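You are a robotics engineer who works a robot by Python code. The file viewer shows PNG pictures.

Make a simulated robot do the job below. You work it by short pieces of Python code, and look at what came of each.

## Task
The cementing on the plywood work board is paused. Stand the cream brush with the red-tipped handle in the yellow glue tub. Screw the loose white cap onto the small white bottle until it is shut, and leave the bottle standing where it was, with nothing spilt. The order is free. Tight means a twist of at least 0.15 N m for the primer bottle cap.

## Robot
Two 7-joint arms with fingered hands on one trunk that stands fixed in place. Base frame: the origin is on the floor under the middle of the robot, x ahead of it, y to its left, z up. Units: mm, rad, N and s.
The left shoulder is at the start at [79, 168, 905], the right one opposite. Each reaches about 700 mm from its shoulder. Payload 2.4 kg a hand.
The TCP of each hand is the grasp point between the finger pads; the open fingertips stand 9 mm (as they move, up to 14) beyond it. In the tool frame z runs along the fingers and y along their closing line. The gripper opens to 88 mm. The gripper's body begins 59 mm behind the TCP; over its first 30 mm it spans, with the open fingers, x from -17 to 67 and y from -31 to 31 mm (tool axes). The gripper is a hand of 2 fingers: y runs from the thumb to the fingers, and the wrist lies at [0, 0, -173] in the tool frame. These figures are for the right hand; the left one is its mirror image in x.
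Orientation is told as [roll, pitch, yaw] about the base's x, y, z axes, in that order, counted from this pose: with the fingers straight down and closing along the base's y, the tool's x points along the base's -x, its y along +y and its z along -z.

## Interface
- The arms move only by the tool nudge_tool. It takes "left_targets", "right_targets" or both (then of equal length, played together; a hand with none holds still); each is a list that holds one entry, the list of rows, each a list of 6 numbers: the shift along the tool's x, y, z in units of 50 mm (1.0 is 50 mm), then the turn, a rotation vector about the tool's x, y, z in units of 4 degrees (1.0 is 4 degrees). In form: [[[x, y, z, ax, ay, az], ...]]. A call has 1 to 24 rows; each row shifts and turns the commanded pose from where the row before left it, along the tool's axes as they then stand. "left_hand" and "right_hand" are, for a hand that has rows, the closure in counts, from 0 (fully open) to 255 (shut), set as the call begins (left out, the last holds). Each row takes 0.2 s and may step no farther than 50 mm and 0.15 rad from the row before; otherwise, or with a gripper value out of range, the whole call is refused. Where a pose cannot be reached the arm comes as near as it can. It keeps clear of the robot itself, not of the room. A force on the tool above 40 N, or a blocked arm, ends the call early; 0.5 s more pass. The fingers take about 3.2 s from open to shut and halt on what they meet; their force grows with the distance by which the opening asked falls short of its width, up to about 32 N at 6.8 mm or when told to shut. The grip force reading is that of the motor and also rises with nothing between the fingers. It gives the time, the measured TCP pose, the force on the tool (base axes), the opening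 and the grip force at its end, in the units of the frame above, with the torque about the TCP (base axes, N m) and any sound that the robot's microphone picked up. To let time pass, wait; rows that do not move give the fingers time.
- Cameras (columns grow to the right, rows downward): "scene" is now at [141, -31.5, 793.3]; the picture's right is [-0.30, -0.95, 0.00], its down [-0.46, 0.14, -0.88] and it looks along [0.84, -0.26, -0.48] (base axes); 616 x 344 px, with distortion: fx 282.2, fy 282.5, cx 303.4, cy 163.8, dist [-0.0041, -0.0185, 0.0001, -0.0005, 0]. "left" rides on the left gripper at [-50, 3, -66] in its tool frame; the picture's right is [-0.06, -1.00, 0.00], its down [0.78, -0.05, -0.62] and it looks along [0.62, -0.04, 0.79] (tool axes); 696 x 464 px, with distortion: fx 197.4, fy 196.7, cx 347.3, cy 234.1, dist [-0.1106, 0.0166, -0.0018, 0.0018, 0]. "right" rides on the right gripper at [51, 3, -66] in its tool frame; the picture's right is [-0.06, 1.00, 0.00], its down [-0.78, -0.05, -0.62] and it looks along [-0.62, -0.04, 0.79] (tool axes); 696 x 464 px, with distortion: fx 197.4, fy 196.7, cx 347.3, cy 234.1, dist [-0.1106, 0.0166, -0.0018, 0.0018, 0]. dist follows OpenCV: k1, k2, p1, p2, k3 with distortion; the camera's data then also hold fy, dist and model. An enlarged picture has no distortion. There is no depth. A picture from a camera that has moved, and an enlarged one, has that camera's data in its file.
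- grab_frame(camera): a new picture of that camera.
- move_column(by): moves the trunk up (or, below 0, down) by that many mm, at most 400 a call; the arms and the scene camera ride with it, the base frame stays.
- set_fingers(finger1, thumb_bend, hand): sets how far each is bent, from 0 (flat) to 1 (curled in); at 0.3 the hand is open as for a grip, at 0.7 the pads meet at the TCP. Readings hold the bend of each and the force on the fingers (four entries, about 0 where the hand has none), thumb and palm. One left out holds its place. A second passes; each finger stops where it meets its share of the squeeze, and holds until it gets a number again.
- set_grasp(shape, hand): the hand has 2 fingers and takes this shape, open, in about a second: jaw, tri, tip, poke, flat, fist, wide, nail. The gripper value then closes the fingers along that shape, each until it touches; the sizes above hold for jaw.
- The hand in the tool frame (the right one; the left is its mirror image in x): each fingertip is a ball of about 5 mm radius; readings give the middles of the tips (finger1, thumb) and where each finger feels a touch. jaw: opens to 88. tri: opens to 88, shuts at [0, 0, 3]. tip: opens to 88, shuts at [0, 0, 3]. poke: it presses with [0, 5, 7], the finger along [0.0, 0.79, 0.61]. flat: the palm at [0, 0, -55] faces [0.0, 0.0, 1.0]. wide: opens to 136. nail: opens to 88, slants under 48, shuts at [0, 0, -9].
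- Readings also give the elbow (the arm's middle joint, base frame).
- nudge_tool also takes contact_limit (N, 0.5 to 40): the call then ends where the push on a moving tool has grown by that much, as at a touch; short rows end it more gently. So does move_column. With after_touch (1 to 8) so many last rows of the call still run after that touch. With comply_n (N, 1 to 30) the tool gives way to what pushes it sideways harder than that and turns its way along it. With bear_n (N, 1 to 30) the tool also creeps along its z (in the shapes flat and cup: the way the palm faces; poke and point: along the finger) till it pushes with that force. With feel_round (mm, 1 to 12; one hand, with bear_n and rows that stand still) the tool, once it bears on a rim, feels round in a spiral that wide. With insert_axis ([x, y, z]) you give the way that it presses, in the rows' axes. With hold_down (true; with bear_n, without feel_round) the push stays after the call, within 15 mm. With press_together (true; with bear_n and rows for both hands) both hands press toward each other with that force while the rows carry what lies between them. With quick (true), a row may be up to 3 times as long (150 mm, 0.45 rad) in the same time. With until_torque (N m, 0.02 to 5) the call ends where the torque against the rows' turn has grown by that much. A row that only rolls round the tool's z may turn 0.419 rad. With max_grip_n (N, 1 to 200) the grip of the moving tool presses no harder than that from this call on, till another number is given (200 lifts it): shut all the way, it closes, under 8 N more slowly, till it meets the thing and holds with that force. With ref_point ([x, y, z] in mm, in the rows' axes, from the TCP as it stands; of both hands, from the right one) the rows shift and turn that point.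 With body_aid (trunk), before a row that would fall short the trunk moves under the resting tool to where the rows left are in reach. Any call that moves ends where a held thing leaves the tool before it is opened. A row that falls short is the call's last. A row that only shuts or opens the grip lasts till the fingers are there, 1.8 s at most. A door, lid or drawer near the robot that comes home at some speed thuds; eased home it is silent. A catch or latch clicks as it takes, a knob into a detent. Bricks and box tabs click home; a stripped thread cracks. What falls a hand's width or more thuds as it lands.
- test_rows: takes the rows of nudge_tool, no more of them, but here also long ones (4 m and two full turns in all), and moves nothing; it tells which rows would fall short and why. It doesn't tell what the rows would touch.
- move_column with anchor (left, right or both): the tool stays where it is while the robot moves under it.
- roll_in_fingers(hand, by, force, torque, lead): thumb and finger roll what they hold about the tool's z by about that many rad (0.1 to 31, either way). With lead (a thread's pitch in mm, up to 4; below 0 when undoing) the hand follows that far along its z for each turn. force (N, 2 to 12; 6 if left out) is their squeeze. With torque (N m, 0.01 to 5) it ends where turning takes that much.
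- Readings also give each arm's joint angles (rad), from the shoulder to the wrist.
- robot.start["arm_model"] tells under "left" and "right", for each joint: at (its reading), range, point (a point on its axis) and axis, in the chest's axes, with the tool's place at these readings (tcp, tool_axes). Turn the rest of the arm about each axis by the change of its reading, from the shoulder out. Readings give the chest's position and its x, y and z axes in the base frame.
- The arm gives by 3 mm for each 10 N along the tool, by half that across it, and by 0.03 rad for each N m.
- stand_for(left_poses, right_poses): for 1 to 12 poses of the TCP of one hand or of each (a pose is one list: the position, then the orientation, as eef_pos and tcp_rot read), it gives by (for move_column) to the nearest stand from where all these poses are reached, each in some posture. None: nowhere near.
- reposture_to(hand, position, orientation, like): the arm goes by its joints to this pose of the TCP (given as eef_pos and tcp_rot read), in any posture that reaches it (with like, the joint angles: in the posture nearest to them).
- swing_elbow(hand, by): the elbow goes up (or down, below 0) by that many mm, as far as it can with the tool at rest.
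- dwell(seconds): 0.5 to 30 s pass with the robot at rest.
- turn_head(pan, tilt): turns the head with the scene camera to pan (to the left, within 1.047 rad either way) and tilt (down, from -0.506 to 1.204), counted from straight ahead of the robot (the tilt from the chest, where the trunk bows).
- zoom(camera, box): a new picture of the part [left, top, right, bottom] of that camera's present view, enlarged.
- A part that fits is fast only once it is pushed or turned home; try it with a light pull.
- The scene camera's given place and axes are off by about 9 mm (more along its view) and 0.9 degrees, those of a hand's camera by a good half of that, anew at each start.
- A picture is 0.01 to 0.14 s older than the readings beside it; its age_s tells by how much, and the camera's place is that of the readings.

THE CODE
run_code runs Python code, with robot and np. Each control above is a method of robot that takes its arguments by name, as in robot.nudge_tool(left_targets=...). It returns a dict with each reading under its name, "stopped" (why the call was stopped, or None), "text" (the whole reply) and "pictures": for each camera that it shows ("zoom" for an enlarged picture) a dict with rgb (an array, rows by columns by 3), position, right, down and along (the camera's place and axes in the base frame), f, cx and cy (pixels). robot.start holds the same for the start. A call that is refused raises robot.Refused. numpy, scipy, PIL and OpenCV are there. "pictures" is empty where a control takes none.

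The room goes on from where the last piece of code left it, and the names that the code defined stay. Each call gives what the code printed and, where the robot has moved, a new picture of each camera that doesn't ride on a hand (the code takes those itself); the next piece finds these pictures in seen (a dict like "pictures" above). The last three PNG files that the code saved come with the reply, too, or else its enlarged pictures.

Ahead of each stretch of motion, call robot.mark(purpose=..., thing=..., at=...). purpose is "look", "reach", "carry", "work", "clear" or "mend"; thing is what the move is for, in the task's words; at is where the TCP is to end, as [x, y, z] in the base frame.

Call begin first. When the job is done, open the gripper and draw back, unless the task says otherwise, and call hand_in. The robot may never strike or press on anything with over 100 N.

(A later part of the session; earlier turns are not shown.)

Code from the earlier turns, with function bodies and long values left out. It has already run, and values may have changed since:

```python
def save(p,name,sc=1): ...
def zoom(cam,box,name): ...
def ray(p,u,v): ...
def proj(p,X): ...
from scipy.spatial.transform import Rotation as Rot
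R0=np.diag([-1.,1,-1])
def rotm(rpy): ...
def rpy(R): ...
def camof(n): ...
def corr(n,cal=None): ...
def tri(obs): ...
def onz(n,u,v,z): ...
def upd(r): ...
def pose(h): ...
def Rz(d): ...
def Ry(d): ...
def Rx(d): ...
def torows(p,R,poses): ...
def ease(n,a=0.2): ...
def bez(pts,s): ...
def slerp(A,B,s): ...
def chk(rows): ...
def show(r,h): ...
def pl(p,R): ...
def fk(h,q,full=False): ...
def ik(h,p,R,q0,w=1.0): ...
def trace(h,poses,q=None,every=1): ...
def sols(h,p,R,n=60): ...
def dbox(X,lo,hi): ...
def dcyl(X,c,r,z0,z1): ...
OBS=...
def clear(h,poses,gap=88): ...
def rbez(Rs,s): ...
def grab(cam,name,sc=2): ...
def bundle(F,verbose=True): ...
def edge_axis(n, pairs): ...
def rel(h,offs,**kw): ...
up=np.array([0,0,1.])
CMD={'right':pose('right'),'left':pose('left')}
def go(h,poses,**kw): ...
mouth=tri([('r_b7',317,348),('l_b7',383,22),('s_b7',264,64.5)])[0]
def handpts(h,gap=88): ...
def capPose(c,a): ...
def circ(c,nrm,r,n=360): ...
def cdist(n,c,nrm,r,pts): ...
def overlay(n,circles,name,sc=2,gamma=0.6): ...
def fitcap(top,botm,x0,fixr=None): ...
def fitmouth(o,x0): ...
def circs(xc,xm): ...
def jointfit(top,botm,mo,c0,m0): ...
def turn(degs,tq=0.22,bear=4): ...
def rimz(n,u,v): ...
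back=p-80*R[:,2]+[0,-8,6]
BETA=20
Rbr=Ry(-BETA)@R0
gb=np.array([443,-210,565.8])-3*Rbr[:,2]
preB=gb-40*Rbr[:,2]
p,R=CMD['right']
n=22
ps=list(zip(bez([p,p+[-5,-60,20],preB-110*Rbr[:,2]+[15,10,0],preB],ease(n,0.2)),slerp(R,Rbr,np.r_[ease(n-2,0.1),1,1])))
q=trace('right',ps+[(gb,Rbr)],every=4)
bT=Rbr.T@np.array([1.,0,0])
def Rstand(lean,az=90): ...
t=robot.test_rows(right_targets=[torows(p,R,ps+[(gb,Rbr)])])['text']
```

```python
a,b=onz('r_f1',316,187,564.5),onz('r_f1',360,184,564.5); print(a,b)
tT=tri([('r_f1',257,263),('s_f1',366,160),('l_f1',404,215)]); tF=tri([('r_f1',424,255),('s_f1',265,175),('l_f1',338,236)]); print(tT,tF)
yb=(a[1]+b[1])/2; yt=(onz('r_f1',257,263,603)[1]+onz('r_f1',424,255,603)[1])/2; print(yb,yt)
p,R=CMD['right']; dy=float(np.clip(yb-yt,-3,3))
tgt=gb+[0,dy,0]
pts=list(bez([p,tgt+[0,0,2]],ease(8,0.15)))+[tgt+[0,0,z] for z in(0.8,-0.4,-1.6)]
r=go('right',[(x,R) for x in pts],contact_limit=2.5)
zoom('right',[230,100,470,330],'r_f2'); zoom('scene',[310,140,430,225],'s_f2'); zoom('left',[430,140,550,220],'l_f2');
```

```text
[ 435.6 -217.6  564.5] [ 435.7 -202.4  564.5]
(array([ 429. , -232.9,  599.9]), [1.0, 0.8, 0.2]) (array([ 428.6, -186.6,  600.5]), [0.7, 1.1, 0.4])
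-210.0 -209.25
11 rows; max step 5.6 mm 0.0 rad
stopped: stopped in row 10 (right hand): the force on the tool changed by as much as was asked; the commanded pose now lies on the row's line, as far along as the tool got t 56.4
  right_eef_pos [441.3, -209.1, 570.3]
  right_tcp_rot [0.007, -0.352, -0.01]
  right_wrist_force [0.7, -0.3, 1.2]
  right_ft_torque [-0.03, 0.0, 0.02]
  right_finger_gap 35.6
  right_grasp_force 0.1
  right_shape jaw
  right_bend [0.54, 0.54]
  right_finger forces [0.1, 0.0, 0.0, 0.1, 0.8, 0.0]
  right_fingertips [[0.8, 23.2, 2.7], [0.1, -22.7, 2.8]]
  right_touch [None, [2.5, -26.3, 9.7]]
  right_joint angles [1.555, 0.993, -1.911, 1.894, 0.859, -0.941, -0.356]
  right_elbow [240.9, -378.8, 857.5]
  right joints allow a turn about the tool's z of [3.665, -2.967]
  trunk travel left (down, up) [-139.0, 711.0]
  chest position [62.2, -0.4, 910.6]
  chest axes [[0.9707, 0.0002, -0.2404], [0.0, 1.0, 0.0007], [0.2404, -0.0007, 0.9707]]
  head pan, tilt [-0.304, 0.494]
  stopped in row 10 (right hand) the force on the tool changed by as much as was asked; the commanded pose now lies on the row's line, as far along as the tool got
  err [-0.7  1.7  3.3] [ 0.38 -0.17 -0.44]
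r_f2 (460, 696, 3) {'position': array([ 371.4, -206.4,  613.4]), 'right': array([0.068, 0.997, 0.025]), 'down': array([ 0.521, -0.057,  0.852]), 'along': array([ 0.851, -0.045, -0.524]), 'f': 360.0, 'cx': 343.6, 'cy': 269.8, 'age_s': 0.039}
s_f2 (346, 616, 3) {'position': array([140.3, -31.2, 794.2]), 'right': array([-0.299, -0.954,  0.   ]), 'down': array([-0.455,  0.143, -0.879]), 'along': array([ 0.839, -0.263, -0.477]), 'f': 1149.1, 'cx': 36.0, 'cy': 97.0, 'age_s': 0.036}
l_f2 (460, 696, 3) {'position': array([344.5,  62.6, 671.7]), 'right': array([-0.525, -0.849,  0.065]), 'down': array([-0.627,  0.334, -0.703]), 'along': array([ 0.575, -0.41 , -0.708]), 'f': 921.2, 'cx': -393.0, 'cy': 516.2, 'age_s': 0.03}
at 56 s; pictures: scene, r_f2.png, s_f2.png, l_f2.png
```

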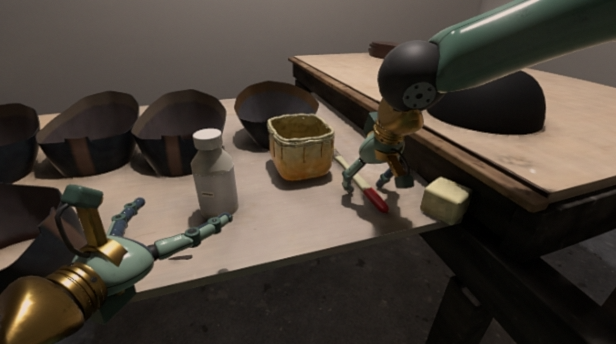

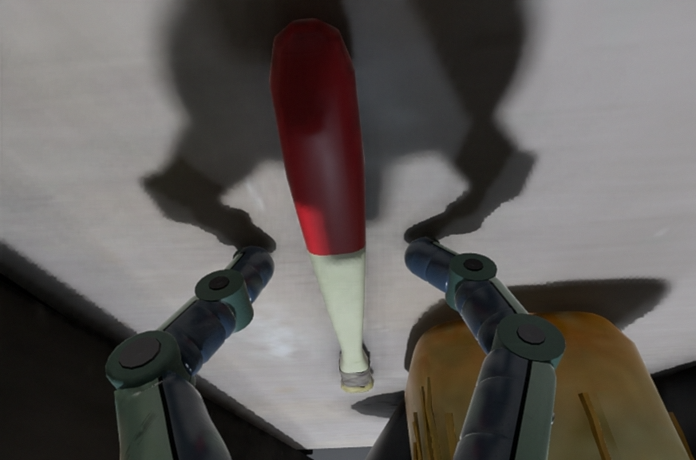

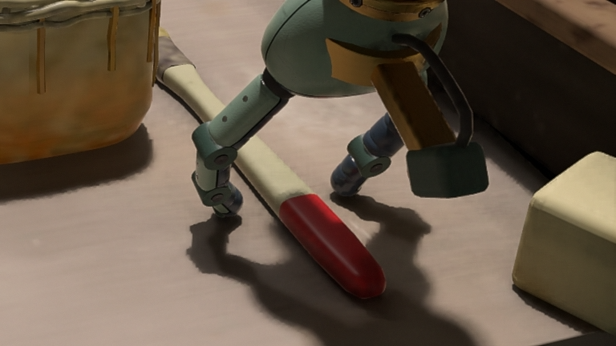

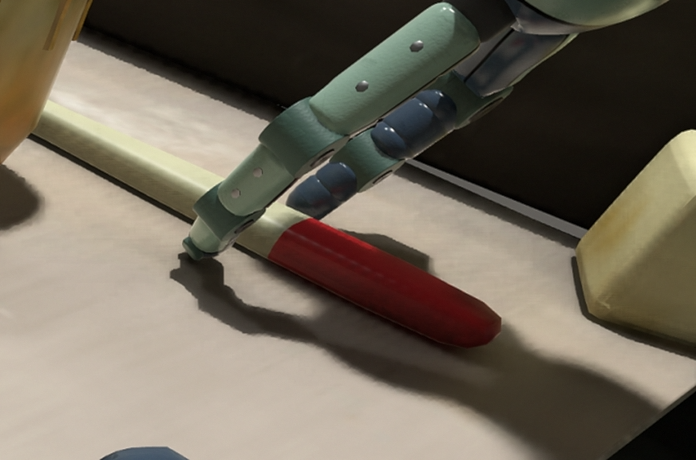

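```python
p,R=CMD['right']
r=go('right',[(p+0.2*up,R)]*7,right_hand=255,max_grip_n=14)
zoom('right',[230,100,470,330],'r_f3'); zoom('scene',[310,140,430,225],'s_f3'); zoom('left',[430,140,550,220],'l_f3');
```

```text
7 rows; max step 0.2 mm 0.0 rad
stopped: None t 59.2
  right_eef_pos [441.1, -209.1, 570.5]
  right_tcp_rot [0.007, -0.352, -0.012]
  right_wrist_force [0.1, 1.0, 0.7]
  right_mean force [0.05, -0.06, 1.23]
  right_ft_torque [0.01, -0.01, -0.01]
  right_finger_gap 11.6
  right_grasp_force 6.0
  right_shape jaw
  right_bend [0.65, 0.65]
  right_finger forces [5.9, 0.0, 0.1, 0.1, 6.8, 0.1]
  right_fingertips [[0.6, 11.3, 3.4], [-0.3, -9.6, 2.7]]
  right_touch [[0.7, 7.8, 3.6], [0.8, -8.0, 5.1]]
  right_joint angles [1.555, 0.995, -1.911, 1.895, 0.859, -0.941, -0.356]
  right_elbow [241.2, -379.5, 853.8]
  right joints allow a turn about the tool's z of [3.665, -2.967]
  trunk travel left (down, up) [-139.0, 711.0]
  chest position [62.2, -0.3, 910.6]
  chest axes [[0.9707, 0.0002, -0.2403], [0.0, 1.0, 0.0007], [0.2403, -0.0007, 0.9707]]
  head pan, tilt [-0.304, 0.494]
  err [-0.2  0.   0. ] [-0.   -0.   -0.11]
r_f3 (460, 696, 3) {'position': array([ 371.2, -206.4,  613.6]), 'right': array([0.068, 0.997, 0.025]), 'down': array([ 0.521, -0.057,  0.852]), 'along': array([ 0.851, -0.045, -0.524]), 'f': 360.0, 'cx': 343.6, 'cy': 269.8, 'age_s': 0.028}
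s_f3 (346, 616, 3) {'position': array([140.3, -31.2, 794.2]), 'right': array([-0.299, -0.954,  0.   ]), 'down': array([-0.455,  0.143, -0.879]), 'along': array([ 0.839, -0.264, -0.477]), 'f': 1149.1, 'cx': 36.0, 'cy': 97.0, 'age_s': 0.025}
l_f3 (460, 696, 3) {'position': array([344.4,  62.6, 671.7]), 'right': array([-0.525, -0.849,  0.065]), 'down': array([-0.627,  0.334, -0.703]), 'along': array([ 0.575, -0.41 , -0.708]), 'f': 921.2, 'cx': -393.0, 'cy': 516.2, 'age_s': 0.019}
at 59 s; pictures: scene, r_f3.png, s_f3.png, l_f3.png
```

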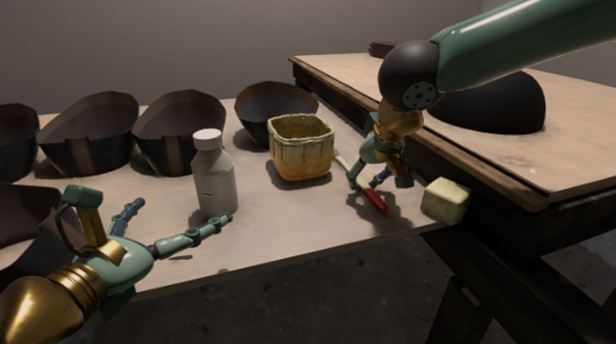

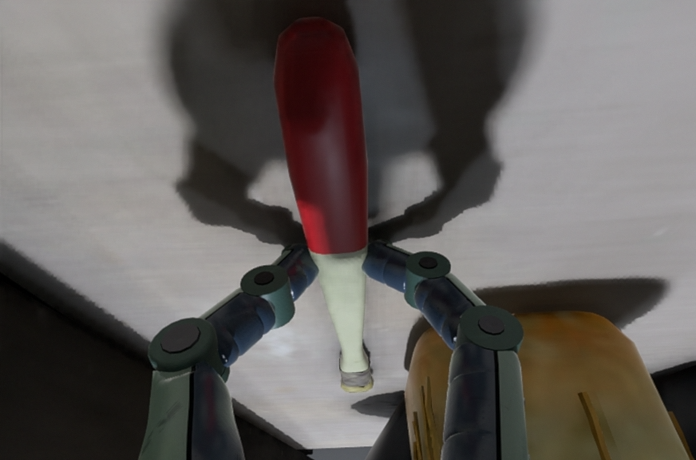

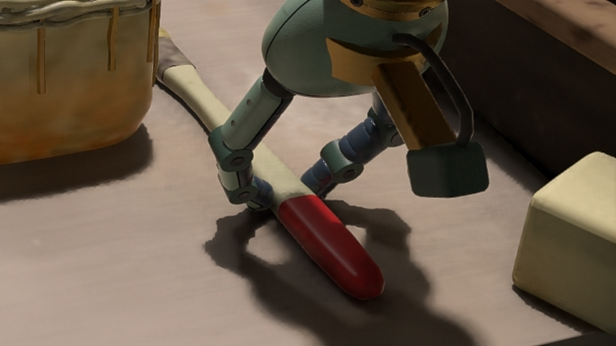

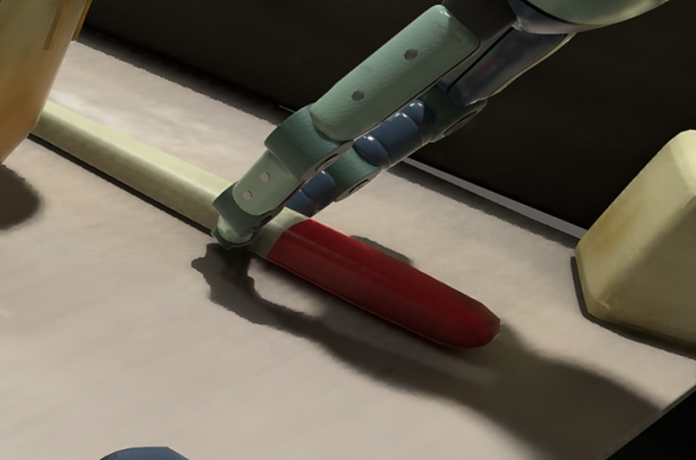

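```python
pb,Rb=CMD['right']
tipT=Rb.T@(np.array([597.5,-209.7,564.5])-pb); endT=Rb.T@(np.array([385.5,-209.3,565])-pb); bT=(tipT-endT)/np.linalg.norm(tipT-endT); print(tipT,endT,bT)
robot.mark(purpose='carry',thing='cream brush with the red-tipped handle',at=[540.,-87.,714.])
r=go('right',[(pb+z*up,Ry(a)@Rb) for z,a in((0,0),(3,0),(10,0.5),(20,2),(32,4),(44,6),(52,7.5),(55,8))])
zoom('right',[230,100,470,330],'r_f4'); zoom('scene',[280,90,430,225],'s_f4'); zoom('left',[390,60,560,220],'l_f4');
```

```text
[-144.552    0.546   59.491] [ 54.27   -0.659 -14.079] [-0.938  0.006  0.347]
8 rows; max step 12.0 mm 0.035 rad
stopped: None t 61.1
  right_eef_pos [441.6, -210.5, 623.9]
  right_tcp_rot [0.003, -0.22, -0.012]
  right_wrist_force [0.1, -0.1, -0.1]
  right_ft_torque [0.0, 0.04, 0.02]
  right_finger_gap 11.3
  right_grasp_force 6.0
  right_shape jaw
  right_bend [0.65, 0.65]
  right_finger forces [5.2, 0.0, 0.1, 0.1, 5.4, 0.0]
  right_fingertips [[0.6, 11.3, 3.4], [-0.3, -11.4, 3.2]]
  right_touch [[-0.1, 8.3, 3.4], [0.1, -6.8, 3.8]]
  right_joint angles [1.7, 1.014, -1.85, 1.918, 1.18, -1.119, -0.539]
  right_elbow [243.2, -381.3, 881.4]
  right joints allow a turn about the tool's z of [3.665, -2.443]
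  trunk travel left (down, up) [-139.0, 711.0]
  chest position [62.3, -0.4, 910.6]
  chest axes [[0.9707, 0.0002, -0.2405], [0.0, 1.0, 0.0008], [0.2405, -0.0008, 0.9707]]
  head pan, tilt [-0.304, 0.494]
  err [ 0.3 -1.4 -1.6] [-0.15 -0.43 -0.17]
r_f4 (460, 696, 3) {'position': array([ 377.7, -206.3,  676.8]), 'right': array([0.07 , 0.997, 0.016]), 'down': array([ 0.63 , -0.057,  0.774]), 'along': array([ 0.773, -0.044, -0.632]), 'f': 360.0, 'cx': 343.6, 'cy': 269.8, 'age_s': 0.028}
s_f4 (346, 616, 3) {'position': array([140.4, -31.2, 794.2]), 'right': array([-0.3  , -0.954,  0.   ]), 'down': array([-0.455,  0.143, -0.879]), 'along': array([ 0.839, -0.263, -0.477]), 'f': 723.3, 'cx': 175.2, 'cy': 189.4, 'age_s': 0.024}
l_f4 (460, 696, 3) {'position': array([344.4,  62.5, 671.7]), 'right': array([-0.525, -0.849,  0.065]), 'down': array([-0.627,  0.334, -0.703]), 'along': array([ 0.575, -0.41 , -0.708]), 'f': 464.7, 'cx': -3.3, 'cy': 493.2, 'age_s': 0.018}
at 61 s; pictures: scene, r_f4.png, s_f4.png, l_f4.png
```

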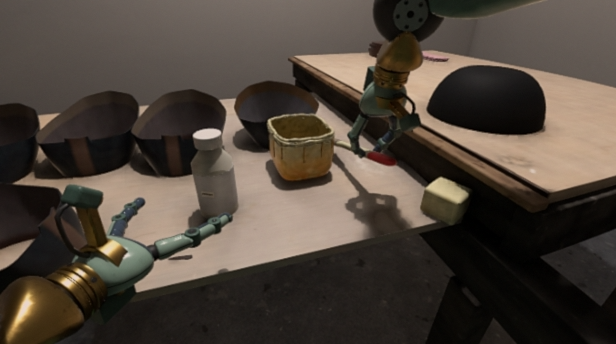

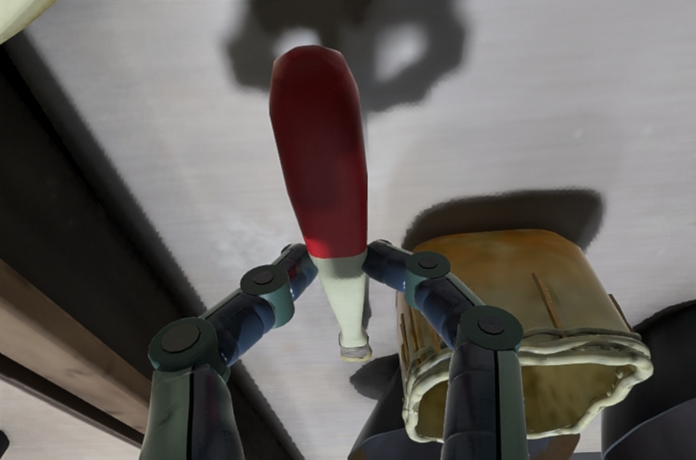

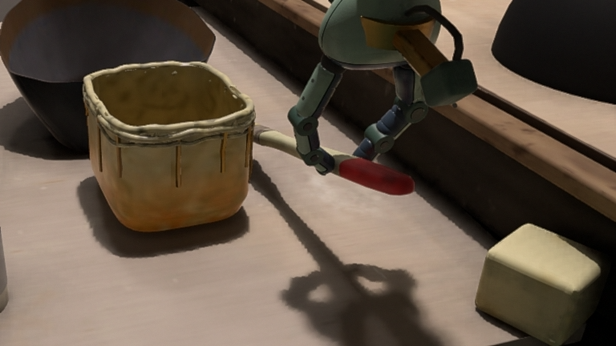

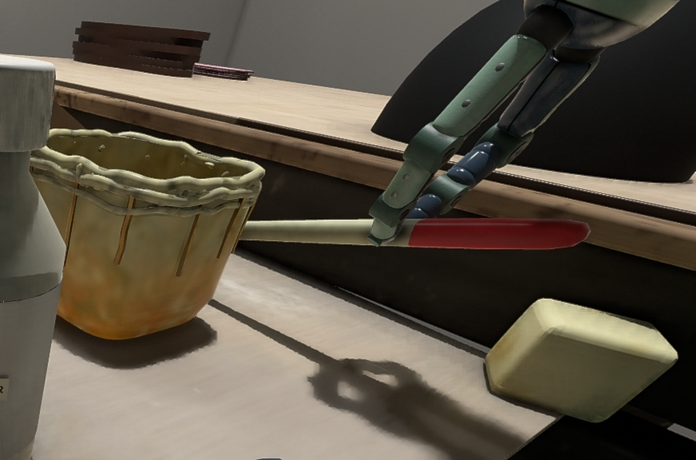

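```python
e_=tri([('s_f4',413,187),('l_f4',590,229)]); l_=tri([('s_f4',341,167),('l_f4',412,233)]); print(e_,l_)
def axis_from(lines):
    Ns=[];ds=[]
    for n,a,b in lines:
        o,d1=ray(corr(n),*a); o,d2=ray(corr(n),*b); N=np.cross(d1,d2); N/=np.linalg.norm(N); Ns.append(N); ds.append(N@o)
    Ns=np.array(Ns); b=np.linalg.svd(Ns)[2][-1]; b=b if b[2]<0 else -b
    X=np.linalg.lstsq(Ns,np.array(ds),rcond=None)[0]; return X,b
X,b=axis_from([('s_f4',(270,139),(400,183)),('l_f4',(250,231),(560,235))]); print(b,np.degrees(np.arcsin(-b[2])))
p4,R4=CMD['right']; gT=np.array([0,0,3.5]); g4=p4+R4@gT; LT=155.
e0=np.degrees(np.arcsin(-b[2])); b4=np.array([np.cos(np.radians(e0)),0,-np.sin(np.radians(e0))]); T4=g4+LT*b4; print(g4,T4)
def brushPose(T,e,psi):
    b=Ry(e-e0)@b4; R=Rot.from_rotvec(b*np.radians(psi)).as_matrix()@Ry(e-e0)@R4
    return (np.array(T)-LT*b-R@gT,R)
from scipy.interpolate import PchipInterpolator
K=np.array([[0,*T4,e0,0],[.2,T4[0]-2,-212,564,46,16],[.4,T4[0]-12,-218,568,67,42],[.58,558,-222,598,81,66],[.75,545,-215,643,88,82],[.88,540,-178,655,90,89],[1,540,-138,648,90,90]])
f=PchipInterpolator(K[:,0],K[:,1:]); V=f(ease(24,0.12))
ps=[brushPose(v[:3],v[3],v[4]) for v in V]
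OBS['dome']=lambda X:np.maximum(0,np.linalg.norm(X-[490,-430,632],axis=1)-88)
chk(torows(p4,R4,ps)); clear('right',ps,12); trace('right',ps,every=2)
for k in('tub','shoesB'): print(k,[round(float(OBS[k](np.linspace(v[:3],p,20)).min())) for v,(p,R) in zip(V,ps)])
print(robot.test_rows(right_targets=[torows(p4,R4,ps)])['text'])
```

```text
(array([ 387.2, -212. ,  634.6]), [0.2, 0.2]) (array([ 434.3, -203. ,  622. ]), [1.1, 1.1])
[ 0.965  0.022 -0.26 ] 15.082544298874973
[ 442.038 -209.088  622.079] [ 591.698 -209.088  581.746]
24 rows; max step 16.4 mm 0.145 rad
{'bottle': (140, 0), 'shoeL': (299, 0), 'board': (59, 0), 'tub': (27, 3), 'strip': (54, 0), 'bench': (68, 0), 'block': (53, 0), 'shoesB': (96, 9), 'dome': (90, 12)}
0 tcp [ 442. -209.  628.] q [ 1.71  1.   -1.84  1.88  1.25 -1.13 -0.59] e 0.0 elbow [ 245. -381.  882.] wrist [ 410. -211.  798.]
2 tcp [ 454. -210.  648.] q [ 1.73  0.93 -1.77  1.66  1.56 -1.26 -0.79] e 0.0 elbow [ 261. -368.  887.] wrist [ 455. -224.  820.]
4 tcp [ 476. -212.  671.] q [ 1.72  0.78 -1.7   1.27  1.86 -1.5  -0.98] e 0.0 elbow [ 288. -339.  885.] wrist [ 517. -247.  836.]
6 tcp [ 497. -215.  692.] q [ 1.7   0.6  -1.64  0.79  2.04 -1.74 -1.09] e 0.0 elbow [ 316. -296.  878.] wrist [ 563. -276.  840.]
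8 tcp [ 514. -219.  707.] q [ 1.67  0.37 -1.57  0.21  2.1  -1.96 -1.17] e 9.6 elbow [ 337. -240.  871.] wrist [ 577. -308.  838.]
10 tcp [ 527. -222.  722.] q [ 1.65  0.42 -1.41  0.21  2.14 -1.98 -0.92] e 23.1 elbow [ 333. -253.  871.] wrist [ 569. -333.  837.]
12 tcp [ 533. -225.  745.] q [ 1.65  0.46 -1.26  0.21  2.17 -1.98 -0.66] e 21.6 elbow [ 330. -265.  874.] wrist [ 562. -355.  844.]
14 tcp [ 537. -224.  771.] q [ 1.67  0.49 -1.17  0.21  2.2  -1.97 -0.44] e 12.8 elbow [ 328. -271.  881.] wrist [ 559. -367.  858.]
16 tcp [ 540. -219.  797.] q [ 1.7   0.49 -1.14  0.21  2.22 -1.94 -0.26] e 0.8 elbow [ 328. -273.  892.] wrist [ 559. -371.  878.]
18 tcp [ 540. -198.  809.] q [ 1.76  0.39 -1.14  0.03  2.21 -1.95 -0.22] e 13.6 elbow [ 338. -246.  905.] wrist [ 563. -356.  887.]
20 tcp [ 540. -166.  811.] q [ 1.76  0.33 -1.14  0.03  2.23 -1.9  -0.16] e 25.9 elbow [ 342. -231.  905.] wrist [ 574. -327.  887.]
22 tcp [ 540. -144.  806.] q [ 1.75  0.28 -1.15  0.03  2.24 -1.87 -0.15] e 31.5 elbow [ 345. -219.  902.] wrist [ 580. -305.  881.]
23 tcp [ 540. -141.  805.] q [ 1.75  0.28 -1.15  0.03  2.24 -1.87 -0.14] e 32.0 elbow [ 345. -217.  902.] wrist [ 581. -302.  880.]
tub [20, 20, 21, 22, 22, 23, 25, 26, 28, 29, 30, 32, 33, 33, 32, 30, 28, 24, 20, 21, 20, 18, 15, 14]
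shoesB [18, 18, 19, 19, 20, 21, 22, 25, 27, 31, 36, 42, 48, 53, 58, 61, 64, 67, 69, 70, 70, 70, 70, 70]
right hand would fall short: row 9, 10, 11, 12 (row 9: the arm is stretched; short by 8.0 mm and 0.087 rad; another posture of the arm reaches the last pose; with body_aid the robot looks for a place from which the rows are in reach)
right fingertips at the last pose, as now bent (base frame): [[551.0, -138.0, 802.0], [529.0, -138.0, 802.0]]
at 61 s; pictures: scene
```

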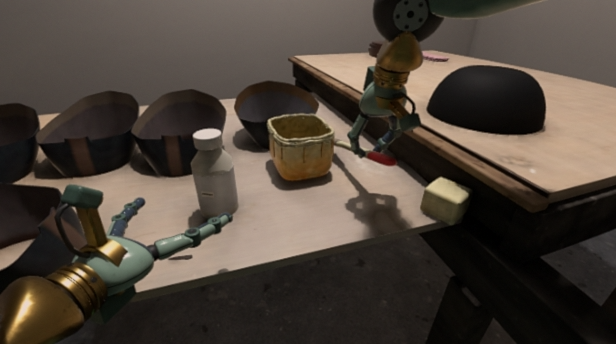

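```python
def gripPose(G,e,psi):
    b=Ry(e-e0)@b4; R=Rot.from_rotvec(b*np.radians(psi)).as_matrix()@Ry(e-e0)@R4
    return (np.array(G)-R@gT,R),np.array(G)+LT*b
K=np.array([[0,*g4,e0,0],[.25,448,-215,698,40,30],[.5,468,-217,765,66,60],[.68,495,-208,803,81,79],[.85,520,-172,811,88,88],[1,532,-136,803,90,90]])
f=PchipInterpolator(K[:,0],K[:,1:]); V=f(ease(21,0.15))
pt=[gripPose(v[:3],v[3],v[4]) for v in V]; ps=[a for a,_ in pt]
chk(torows(p4,R4,ps)); clear('right',ps,12); trace('right',ps,every=4)
print('tub',[round(float(OBS['tub'](np.linspace(T,p,20)).min())) for (p,R),T in pt]); print('tip z',[round(T[2]) for _,T in pt])
print('tub if hanging',[round(float(OBS['tub'](np.linspace(v[:3]-LT*up,v[:3],20)).min())) for v in V])
t=robot.test_rows(right_targets=[torows(p4,R4,ps)])['text']; print(t)
a=np.array(torows(p4,R4,ps))
if 'every row' in t and np.radians(np.linalg.norm(a[:,3:],axis=1)*4).max()<0.15:
    r=go('right',ps)
    zoom('right',[200,100,500,360],'r_g1'); zoom('scene',[220,0,400,190],'s_g1'); zoom('left',[330,0,560,180],'l_g1');
```

```text
21 rows; max step 17.3 mm 0.16 rad
{'bottle': (141, 0), 'shoeL': (300, 0), 'board': (59, 0), 'tub': (38, 1), 'strip': (54, 0), 'bench': (68, 0), 'block': (52, 0), 'shoesB': (158, 3), 'dome': (96, 3)}
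0 tcp [ 441. -209.  628.] q [ 1.7   1.01 -1.84  1.89  1.24 -1.12 -0.58] e 0.0 elbow [ 242. -383.  882.] wrist [ 407. -213.  798.]
4 tcp [ 446. -215.  684.] q [ 1.73  1.04 -1.68  1.6   1.88 -1.28 -0.86] e 0.0 elbow [ 239. -386.  890.] wrist [ 460. -276.  846.]
8 tcp [ 460. -219.  746.] q [ 1.72  0.97 -1.58  1.22  2.36 -1.56 -0.72] e 0.0 elbow [ 254. -374.  890.] wrist [ 501. -338.  866.]
12 tcp [ 489. -214.  800.] q [ 1.75  0.94 -1.56  1.08  2.61 -1.55 -0.26] e 0.0 elbow [ 259. -370.  897.] wrist [ 510. -363.  885.]
16 tcp [ 521. -172.  813.] q [ 1.78  0.87 -1.58  1.1   2.66 -1.36  0.04] e 0.0 elbow [ 274. -356.  901.] wrist [ 523. -326.  892.]
20 tcp [ 532. -139.  805.] q [ 1.77  0.8  -1.59  1.11  2.66 -1.27  0.1 ] e 0.0 elbow [ 286. -343.  898.] wrist [ 531. -293.  884.]
tub [20, 21, 22, 24, 25, 26, 27, 27, 28, 28, 28, 26, 25, 24, 21, 22, 22, 20, 17, 15, 14]
tip z [582, 584, 587, 591, 594, 598, 602, 607, 613, 620, 628, 637, 646, 651, 654, 656, 656, 654, 651, 649, 648]
tub if hanging [48, 48, 48, 47, 46, 45, 43, 41, 38, 34, 31, 26, 24, 23, 20, 21, 22, 20, 17, 15, 14]
every row is in reach
right fingertips at the last pose, as now bent (base frame): [[543.0, -136.0, 802.0], [521.0, -136.0, 802.0]]
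at 61 s; pictures: scene
```

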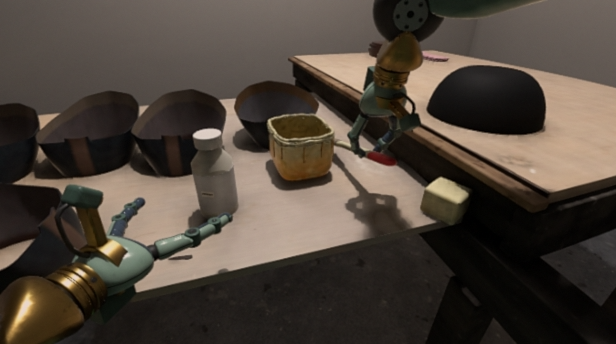

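```python
V=f(ease(24,0.15)); ps=[gripPose(v[:3],v[3],v[4])[0] for v in V]
t=robot.test_rows(right_targets=[torows(p4,R4,ps)])['text']; print(t)
if 'every row' in t:
    r=go('right',ps)
    zoom('right',[200,100,500,360],'r_g1'); zoom('scene',[220,0,400,190],'s_g1'); zoom('left',[330,0,560,180],'l_g1');
```

```text
every row is in reach
right fingertips at the last pose, as now bent (base frame): [[543.0, -136.0, 802.0], [521.0, -136.0, 802.0]]
24 rows; max step 14.9 mm 0.139 rad
stopped: None t 66.1
  right_eef_pos [532.0, -140.5, 804.7]
  right_tcp_rot [-0.011, 1.093, -1.59]
  right_wrist_force [-0.5, 0.6, -0.2]
  right_ft_torque [0.0, 0.0, -0.03]
  right_finger_gap 11.3
  right_grasp_force 6.9
  right_shape jaw
  right_bend [0.65, 0.65]
  right_finger forces [5.3, 0.1, 0.0, 0.0, 5.2, 0.0]
  right_fingertips [[0.6, 11.3, 3.4], [-0.3, -11.4, 3.2]]
  right_touch [[0.7, 7.8, 2.1], [-0.6, -6.7, 3.6]]
  right_joint angles [1.663, 0.82, -1.384, 1.155, 2.508, -1.292, 0.188]
  right_elbow [281.9, -347.3, 883.6]
  right joints allow a turn about the tool's z of [2.967, -3.316]
  trunk travel left (down, up) [-139.0, 711.0]
  chest position [62.6, -0.4, 910.8]
  chest axes [[0.9706, 0.0002, -0.2406], [0.0, 1.0, 0.0008], [0.2406, -0.0008, 0.9706]]
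  head pan, tilt [-0.304, 0.494]
  err [ 0.  -1.4  0.1] [-0.12 -0.09 -0.11]
r_g1 (460, 696, 3) {'position': array([ 534.4, -176.1,  878.6]), 'right': array([ 0.998, -0.038, -0.06 ]), 'down': array([-0.059, -0.91 , -0.411]), 'along': array([-0.039,  0.413, -0.91 ]), 'f': 307.0, 'cx': 344.5, 'cy': 236.1, 'age_s': 0.024}
s_g1 (346, 616, 3) {'position': array([140.7, -31.2, 794.4]), 'right': array([-0.3  , -0.954,  0.   ]), 'down': array([-0.455,  0.143, -0.879]), 'along': array([ 0.839, -0.263, -0.477]), 'f': 512.4, 'cx': 295.6, 'cy': 298.8, 'age_s': 0.021}
l_g1 (460, 696, 3) {'position': array([344.4,  62.5, 671.7]), 'right': array([-0.525, -0.849,  0.065]), 'down': array([-0.627,  0.334, -0.703]), 'along': array([ 0.575, -0.41 , -0.708]), 'f': 399.2, 'cx': 111.1, 'cy': 570.4, 'age_s': 0.048}
at 66 s; pictures: scene, r_g1.png, s_g1.png, l_g1.png
```

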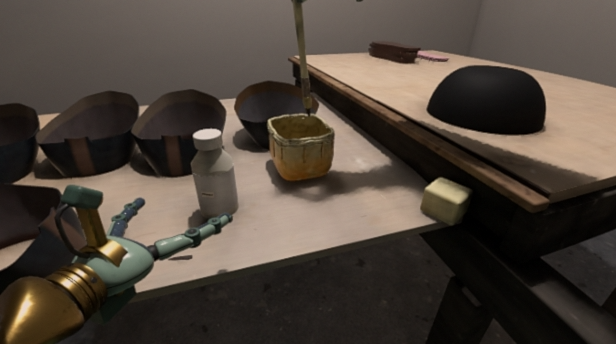

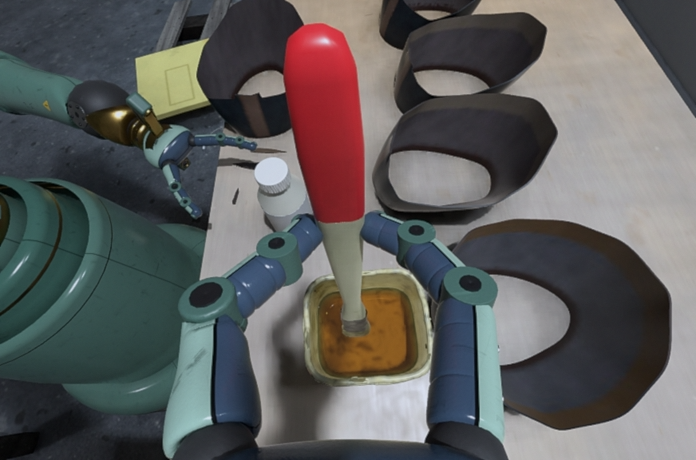

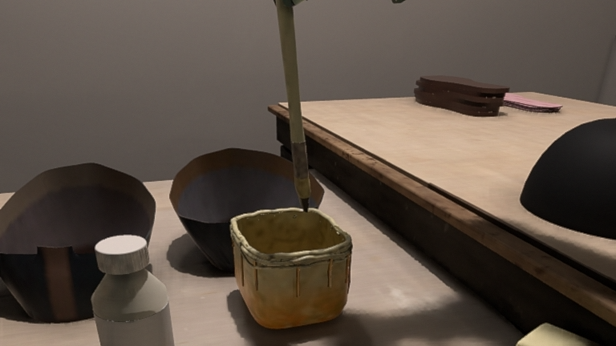

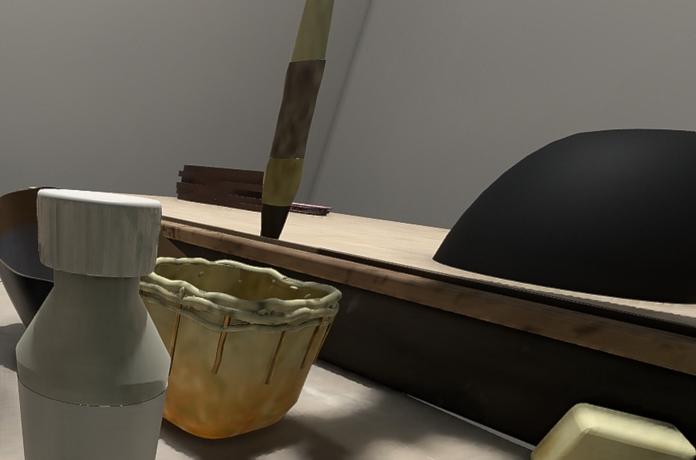

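```python
print('tip',tri([('s_g1',306.5,211),('l_g1',270,237.5)]),'ferrule top',tri([('s_g1',298,143),('l_g1',307,61),('r_g1',354,316)]),'ferrule bottom',tri([('s_g1',301.5,179),('l_g1',286,158)]))
zoom('right',[310,245,410,340],'r_g2');zoom('scene',[260,60,350,150],'s_g2');
```

```text
tip (array([ 530.9, -153. ,  650.4]), [0.5, 0.5]) ferrule top (array([ 533.2, -148.1,  706.3]), [2.1, 1.0, 1.7]) ferrule bottom (array([ 529.4, -147.8,  678.6]), [0.1, 0.1])
r_g2 (460, 696, 3) {'position': array([ 534.4, -176.1,  878.6]), 'right': array([ 0.998, -0.038, -0.06 ]), 'down': array([-0.059, -0.91 , -0.411]), 'along': array([-0.039,  0.413, -0.91 ]), 'f': 903.3, 'cx': 287.2, 'cy': -50.5, 'age_s': 0.024}
s_g2 (346, 616, 3) {'position': array([140.7, -31.2, 794.4]), 'right': array([-0.3  , -0.954,  0.   ]), 'down': array([-0.455,  0.143, -0.879]), 'along': array([ 0.839, -0.263, -0.477]), 'f': 1086.1, 'cx': 301.6, 'cy': 399.5, 'age_s': 0.021}
at 66 s; pictures: r_g2.png, s_g2.png
```

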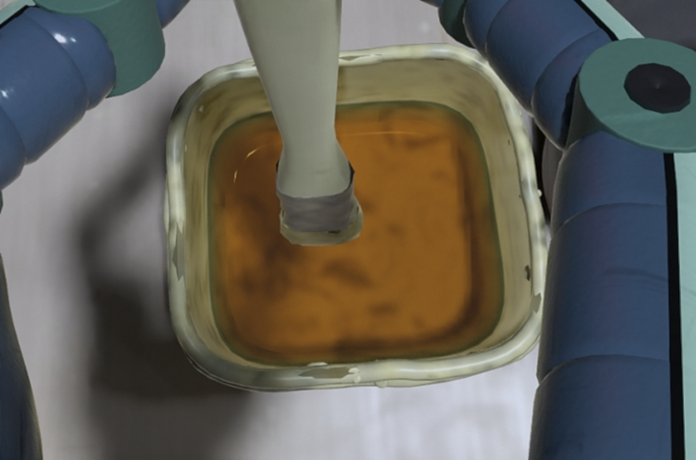

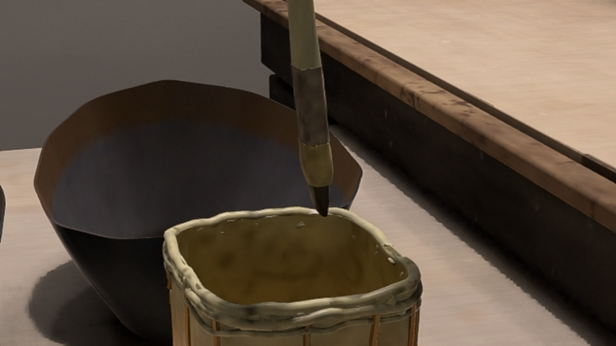

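```python
print([onz('r_g2',u,v,631) for u,v in[(400,57),(345,63),(183,200),(533,220),(350,366)]],[onz('r_g2',u,v,589) for u,v in[(400,100),(208,200),(501,220)]])
p5,R5=CMD['right']; T5=np.array([531,-152.5,650.4]); tipT=R5.T@(T5-p5)
def tipPose(T,da):
    R=Rx(-da)@R5; return (np.array(T,float)-R@tipT,R)
s=ease(8,0.3); T6=np.array([538,-127,597.])
ps=[tipPose(T,5*a) for T,a in zip(bez([T5,[536,-132,632],T6],s),s)]
print(ps[-1][0]+ps[-1][1]@gT)
r=go('right',ps)
if r['stopped'] is None:
    r=go('right',[tipPose(T6-z*up,5) for z in np.arange(1,25)*1.65],contact_limit=1.5)
zoom('right',[230,120,470,370],'r_h1'); zoom('scene',[220,10,380,190],'s_h1'); zoom('left',[330,0,520,180],'l_h1');
```

```text
[array([ 558.9, -101.2,  631. ]), array([ 542.4, -102.1,  631. ]), array([ 493.9, -139.6,  631. ]), array([ 590.9, -149.8,  631. ]), array([ 538.2, -184.2,  631. ])] [array([ 561. , -103.5,  589. ]), array([ 495.2, -133.4,  589. ]), array([ 589.5, -144.3,  589. ])]
[539.    -97.263 747.581]
8 rows; max step 12.4 mm 0.015 rad
stopped: None t 68.2
  right_eef_pos [540.4, -100.2, 748.4]
  right_tcp_rot [-0.008, 1.005, -1.586]
  right_wrist_force [-0.2, 0.3, -0.2]
  right_ft_torque [0.0, -0.02, -0.01]
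  right_finger_gap 11.3
  right_grasp_force 6.2
  right_shape jaw
  right_bend [0.65, 0.65]
  right_finger forces [5.3, 0.0, 0.0, 0.0, 5.3, 0.0]
  right_fingertips [[0.6, 11.3, 3.4], [-0.3, -11.4, 3.2]]
  right_touch [[0.0, 7.9, 3.6], [0.6, -6.6, 3.1]]
  right_joint angles [1.595, 0.709, -1.421, 1.136, 2.398, -1.178, 0.188]
  right_elbow [298.1, -324.9, 861.4]
  right joints allow a turn about the tool's z of [2.967, -3.316]
  trunk travel left (down, up) [-139.0, 711.0]
  chest position [62.6, -0.3, 910.8]
  chest axes [[0.9706, 0.0001, -0.2407], [0.0, 1.0, 0.0006], [0.2407, -0.0006, 0.9706]]
  head pan, tilt [-0.304, 0.494]
  err [ 1.4  0.  -1. ] [-0.16 -0.1  -0.02]
24 rows; max step 1.7 mm 0.0 rad
stopped: stopped in row 23 (right hand): the force on the tool changed by as much as was asked; the commanded pose now lies on the row's line, as far along as the tool got t 73.2
  right_eef_pos [539.2, -99.5, 714.3]
  right_tcp_rot [-0.008, 1.005, -1.586]
  right_wrist_force [0.8, 0.2, -0.5]
  right_ft_torque [0.0, 0.03, -0.01]
  right_finger_gap 12.2
  right_grasp_force 7.9
  right_shape jaw
  right_bend [0.66, 0.65]
  right_finger forces [6.7, 0.0, 0.1, 0.0, 6.6, 0.1]
  right_fingertips [[0.6, 11.3, 3.4], [0.3, -10.1, 3.5]]
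  right_touch [[1.0, 8.0, 2.8], [-0.3, -7.7, 3.0]]
  right_joint angles [1.518, 0.686, -1.405, 1.096, 2.384, -1.161, 0.122]
  right_elbow [297.1, -318.4, 846.7]
  right joints allow a turn about the tool's z of [2.967, -3.142]
  trunk travel left (down, up) [-140.0, 710.0]
  chest position [62.6, -0.3, 910.8]
  chest axes [[0.9706, 0.0001, -0.2407], [0.0, 1.0, 0.0006], [0.2407, -0.0006, 0.9706]]
  head pan, tilt [-0.304, 0.494]
  stopped in row 23 (right hand) the force on the tool changed by as much as was asked; the commanded pose now lies on the row's line, as far along as the tool got
  err [0.2 0.7 4.5] [-0.16 -0.1  -0.02]
r_h1 (460, 696, 3) {'position': array([ 540.8, -128.7,  792.1]), 'right': array([ 0.998, -0.041, -0.057]), 'down': array([-0.057, -0.943, -0.329]), 'along': array([-0.04 ,  0.332, -0.943]), 'f': 328.5, 'cx': 343.8, 'cy': 206.2, 'age_s': 0.023}
s_h1 (346, 616, 3) {'position': array([140.7, -31.1, 794.3]), 'right': array([-0.3  , -0.954,  0.001]), 'down': array([-0.455,  0.142, -0.879]), 'along': array([ 0.838, -0.264, -0.477]), 'f': 542.0, 'cx': 314.4, 'cy': 296.2, 'age_s': 0.02}
l_h1 (460, 696, 3) {'position': array([344.4,  62.6, 671.7]), 'right': array([-0.525, -0.849,  0.065]), 'down': array([-0.627,  0.334, -0.703]), 'along': array([ 0.575, -0.41 , -0.708]), 'f': 397.0, 'cx': 160.1, 'cy': 569.9, 'age_s': 0.047}
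at 73 s; pictures: scene, r_h1.png, s_h1.png, l_h1.png
```

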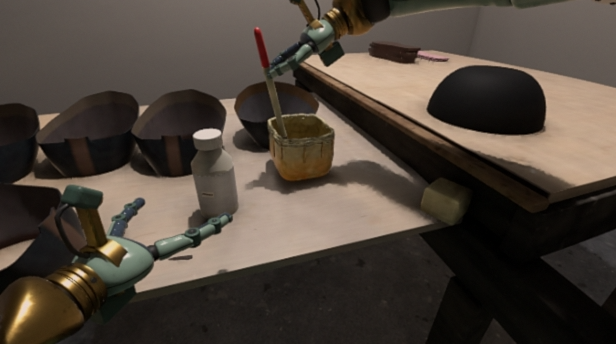

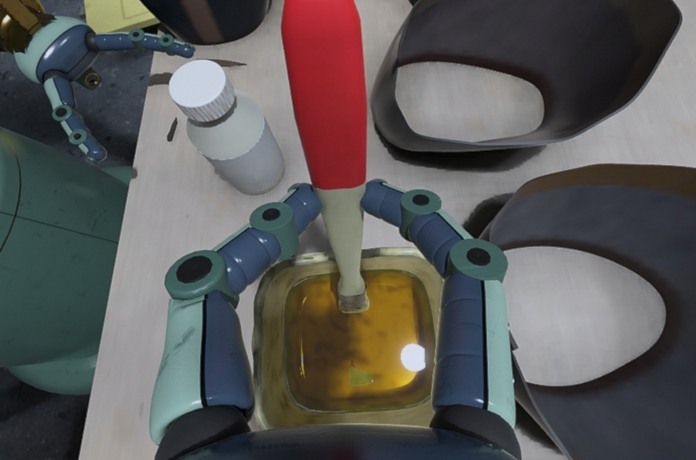

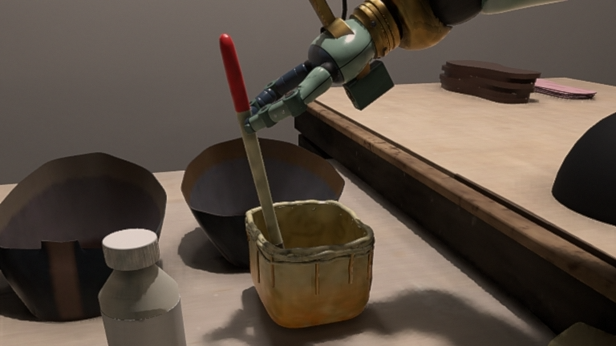

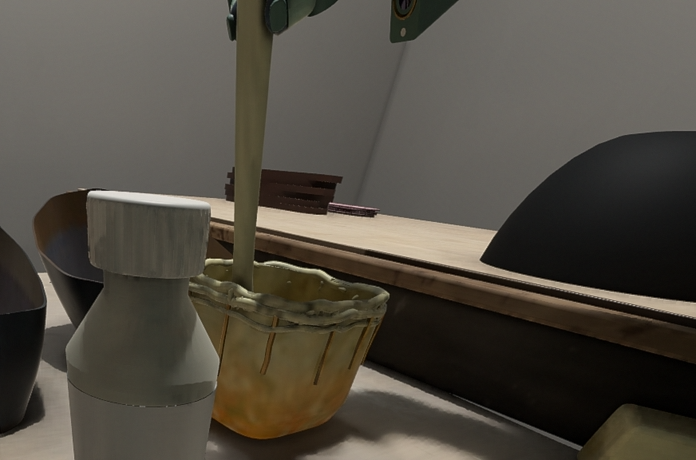

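```python
X,b=axis_from([('s_h1',(225,38),(276,240)),('l_h1',(254,50),(243,275))]); print(b,np.degrees(np.arccos(-b[2])))
for z in(712,632,562): print(X+b*(z-X[2])/b[2])
zoom('scene',[250,85,330,145],'s_h2'); zoom('right',[300,230,410,320],'r_h2');
```

```text
[-0.013 -0.196 -0.98 ] 11.345715674509226
[537.443 -95.029 712.   ]
[ 536.4   -111.047  632.   ]
[ 535.486 -125.063  562.   ]
s_h2 (346, 616, 3) {'position': array([140.7, -31.1, 794.3]), 'right': array([-0.3  , -0.954,  0.001]), 'down': array([-0.455,  0.142, -0.879]), 'along': array([ 0.838, -0.264, -0.477]), 'f': 1628.3, 'cx': 385.1, 'cy': 454.5, 'age_s': 0.02}
r_h2 (460, 696, 3) {'position': array([ 540.8, -128.8,  792.2]), 'right': array([ 0.998, -0.041, -0.057]), 'down': array([-0.057, -0.943, -0.329]), 'along': array([-0.04 ,  0.332, -0.943]), 'f': 971.0, 'cx': 308.8, 'cy': 20.2, 'age_s': 0.023}
at 73 s; pictures: s_h2.png, r_h2.png
```

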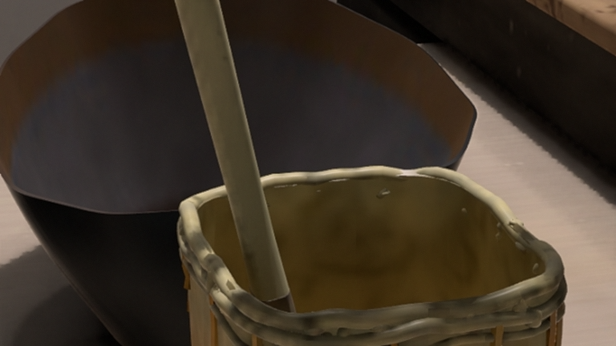

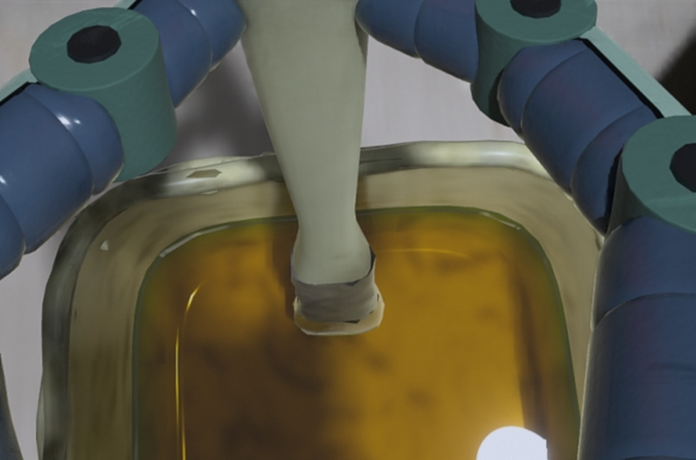

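```python
p,R=CMD['right']; T=np.array([536,-126,562.])
ps=[(T+Rx(-a)@(p-T)-0.06*a*up,Rx(-a)@R) for a in(0.8,2.1,3.4,4.3,4.8)]
r=go('right',ps,contact_limit=3)
p,R=CMD['right']
robot.mark(purpose='clear',thing='cream brush with the red-tipped handle',at=[float(v) for v in p-90*R[:,2]])
r=go('right',[(p,R)]*5,right_hand=150)
zoom('right',[230,120,470,370],'r_i1'); zoom('scene',[220,10,380,190],'s_i1'); zoom('left',[330,0,520,180],'l_i1');
```

```text
5 rows; max step 3.5 mm 0.023 rad
stopped: None t 75.0
  right_eef_pos [539.6, -87.3, 711.4]
  right_tcp_rot [-0.004, 0.92, -1.581]
  right_wrist_force [-0.4, 1.0, 0.5]
  right_ft_torque [0.03, 0.01, 0.01]
  right_finger_gap 11.6
  right_grasp_force 6.7
  right_shape jaw
  right_bend [0.66, 0.65]
  right_finger forces [5.4, 0.0, 0.0, 0.1, 5.3, 0.1]
  right_fingertips [[0.6, 11.3, 3.4], [0.5, -11.1, 3.0]]
  right_touch [[-0.8, 8.5, 3.7], [0.0, -6.9, 3.2]]
  right_joint angles [1.559, 0.663, -1.449, 1.136, 2.306, -1.122, 0.206]
  right_elbow [302.7, -312.1, 850.0]
  right joints allow a turn about the tool's z of [2.967, -3.316]
  trunk travel left (down, up) [-140.0, 710.0]
  chest position [62.5, -0.1, 910.8]
  chest axes [[0.9706, 0.0001, -0.2405], [0.0, 1.0, 0.0005], [0.2405, -0.0005, 0.9706]]
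  head pan, tilt [-0.304, 0.494]
  err [ 0.4 -0.5  0.1] [-0.07 -0.06  0.1 ]
5 rows; max step 0.0 mm 0.0 rad
stopped: None t 76.9
  right_eef_pos [539.6, -87.4, 711.3]
  right_tcp_rot [-0.004, 0.92, -1.581]
  right_wrist_force [-0.6, 0.3, -0.9]
  right_mean force [0.04, 0.09, 0.11]
  right_ft_torque [-0.01, 0.0, 0.0]
  right_finger_gap 35.7
  right_grasp_force 0.0
  right_shape jaw
  right_bend [0.54, 0.54]
  right_finger forces [0.0, 0.0, 0.1, 0.1, 0.1, 0.0]
  right_fingertips [[-0.5, 23.1, 3.3], [0.1, -24.6, 2.5]]
  right_joint angles [1.557, 0.665, -1.449, 1.136, 2.306, -1.122, 0.206]
  right_elbow [302.7, -312.1, 850.0]
  right joints allow a turn about the tool's z of [2.967, -3.316]
  trunk travel left (down, up) [-140.0, 710.0]
  chest position [62.7, -0.2, 910.8]
  chest axes [[0.9706, 0.0001, -0.2407], [0.0, 1.0, 0.0005], [0.2407, -0.0005, 0.9706]]
  head pan, tilt [-0.304, 0.494]
  err [ 0.4 -0.6  0. ] [-0.07 -0.06  0.1 ]
r_i1 (460, 696, 3) {'position': array([ 542.5, -110. ,  792.4]), 'right': array([ 0.998, -0.048, -0.051]), 'down': array([-0.059, -0.967, -0.248]), 'along': array([-0.037,  0.25 , -0.967]), 'f': 328.5, 'cx': 343.8, 'cy': 206.2, 'age_s': 0.026}
s_i1 (346, 616, 3) {'position': array([140.7, -31. , 794.4]), 'right': array([-0.3  , -0.954,  0.001]), 'down': array([-0.455,  0.142, -0.879]), 'along': array([ 0.838, -0.264, -0.477]), 'f': 542.0, 'cx': 314.4, 'cy': 296.2, 'age_s': 0.022}
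l_i1 (460, 696, 3) {'position': array([344.4,  62.7, 671.7]), 'right': array([-0.525, -0.849,  0.065]), 'down': array([-0.627,  0.334, -0.703]), 'along': array([ 0.575, -0.41 , -0.708]), 'f': 397.0, 'cx': 160.1, 'cy': 569.9, 'age_s': 0.016}
at 77 s; pictures: scene, r_i1.png, s_i1.png, l_i1.png
```

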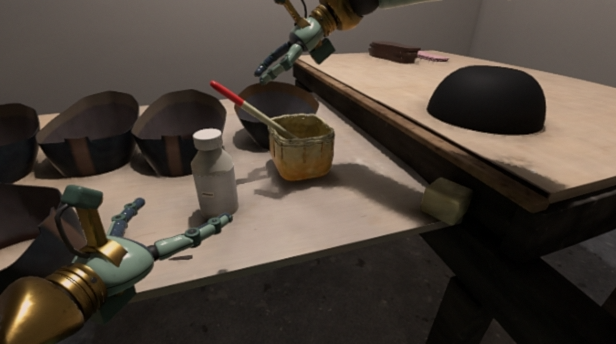

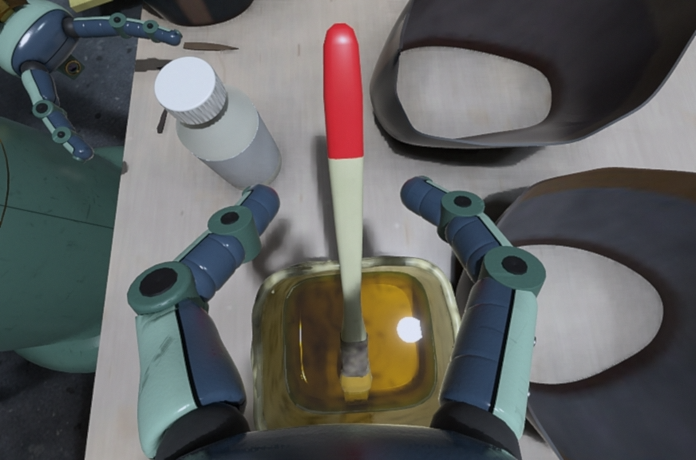

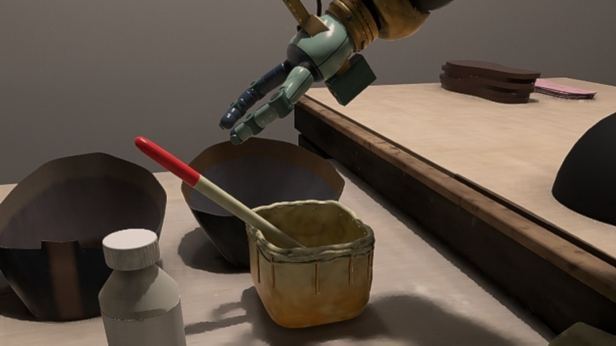

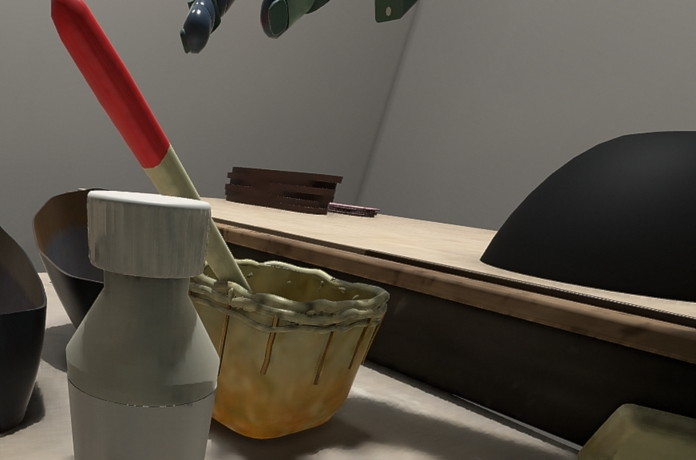

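```python
X,b=axis_from([('s_i1',(140,143),(300,248)),('l_i1',(72,5),(235,285)),('r_i1',(342,40),(355,380))]); print(b,np.degrees(np.arccos(-b[2])))
e_=tri([('s_i1',136,140),('r_i1',341,28)]); print(e_,'tip',e_[0]+212*b)
print('redline',tri([('s_i1',194,180),('l_i1',156,158)]))
for z in(712,632,589): print(X+b*(z-X[2])/b[2])
zoom('right',[275,230,440,365],'r_i2'); zoom('scene',[200,70,345,190],'s_i2');
```

```text
[-0.018 -0.764 -0.645] 49.837907112365876
(array([544. , -18.3, 705.1]), [0.5, 0.5]) tip [ 540.079 -180.268  568.37 ]
redline (array([538.4, -54.7, 674.3]), [1.7, 1.7])
[543.311 -12.951 712.   ]
[ 541.017 -107.718  632.   ]
[ 539.784 -158.655  589.   ]
r_i2 (460, 696, 3) {'position': array([ 542.5, -110. ,  792.4]), 'right': array([ 0.998, -0.048, -0.051]), 'down': array([-0.059, -0.967, -0.248]), 'along': array([-0.037,  0.25 , -0.967]), 'f': 618.3, 'cx': 313.4, 'cy': 12.8, 'age_s': 0.026}
s_i2 (346, 616, 3) {'position': array([140.7, -31. , 794.4]), 'right': array([-0.3  , -0.954,  0.001]), 'down': array([-0.455,  0.142, -0.879]), 'along': array([ 0.838, -0.264, -0.477]), 'f': 814.8, 'cx': 397.3, 'cy': 270.9, 'age_s': 0.022}
at 77 s; pictures: r_i2.png, s_i2.png
```

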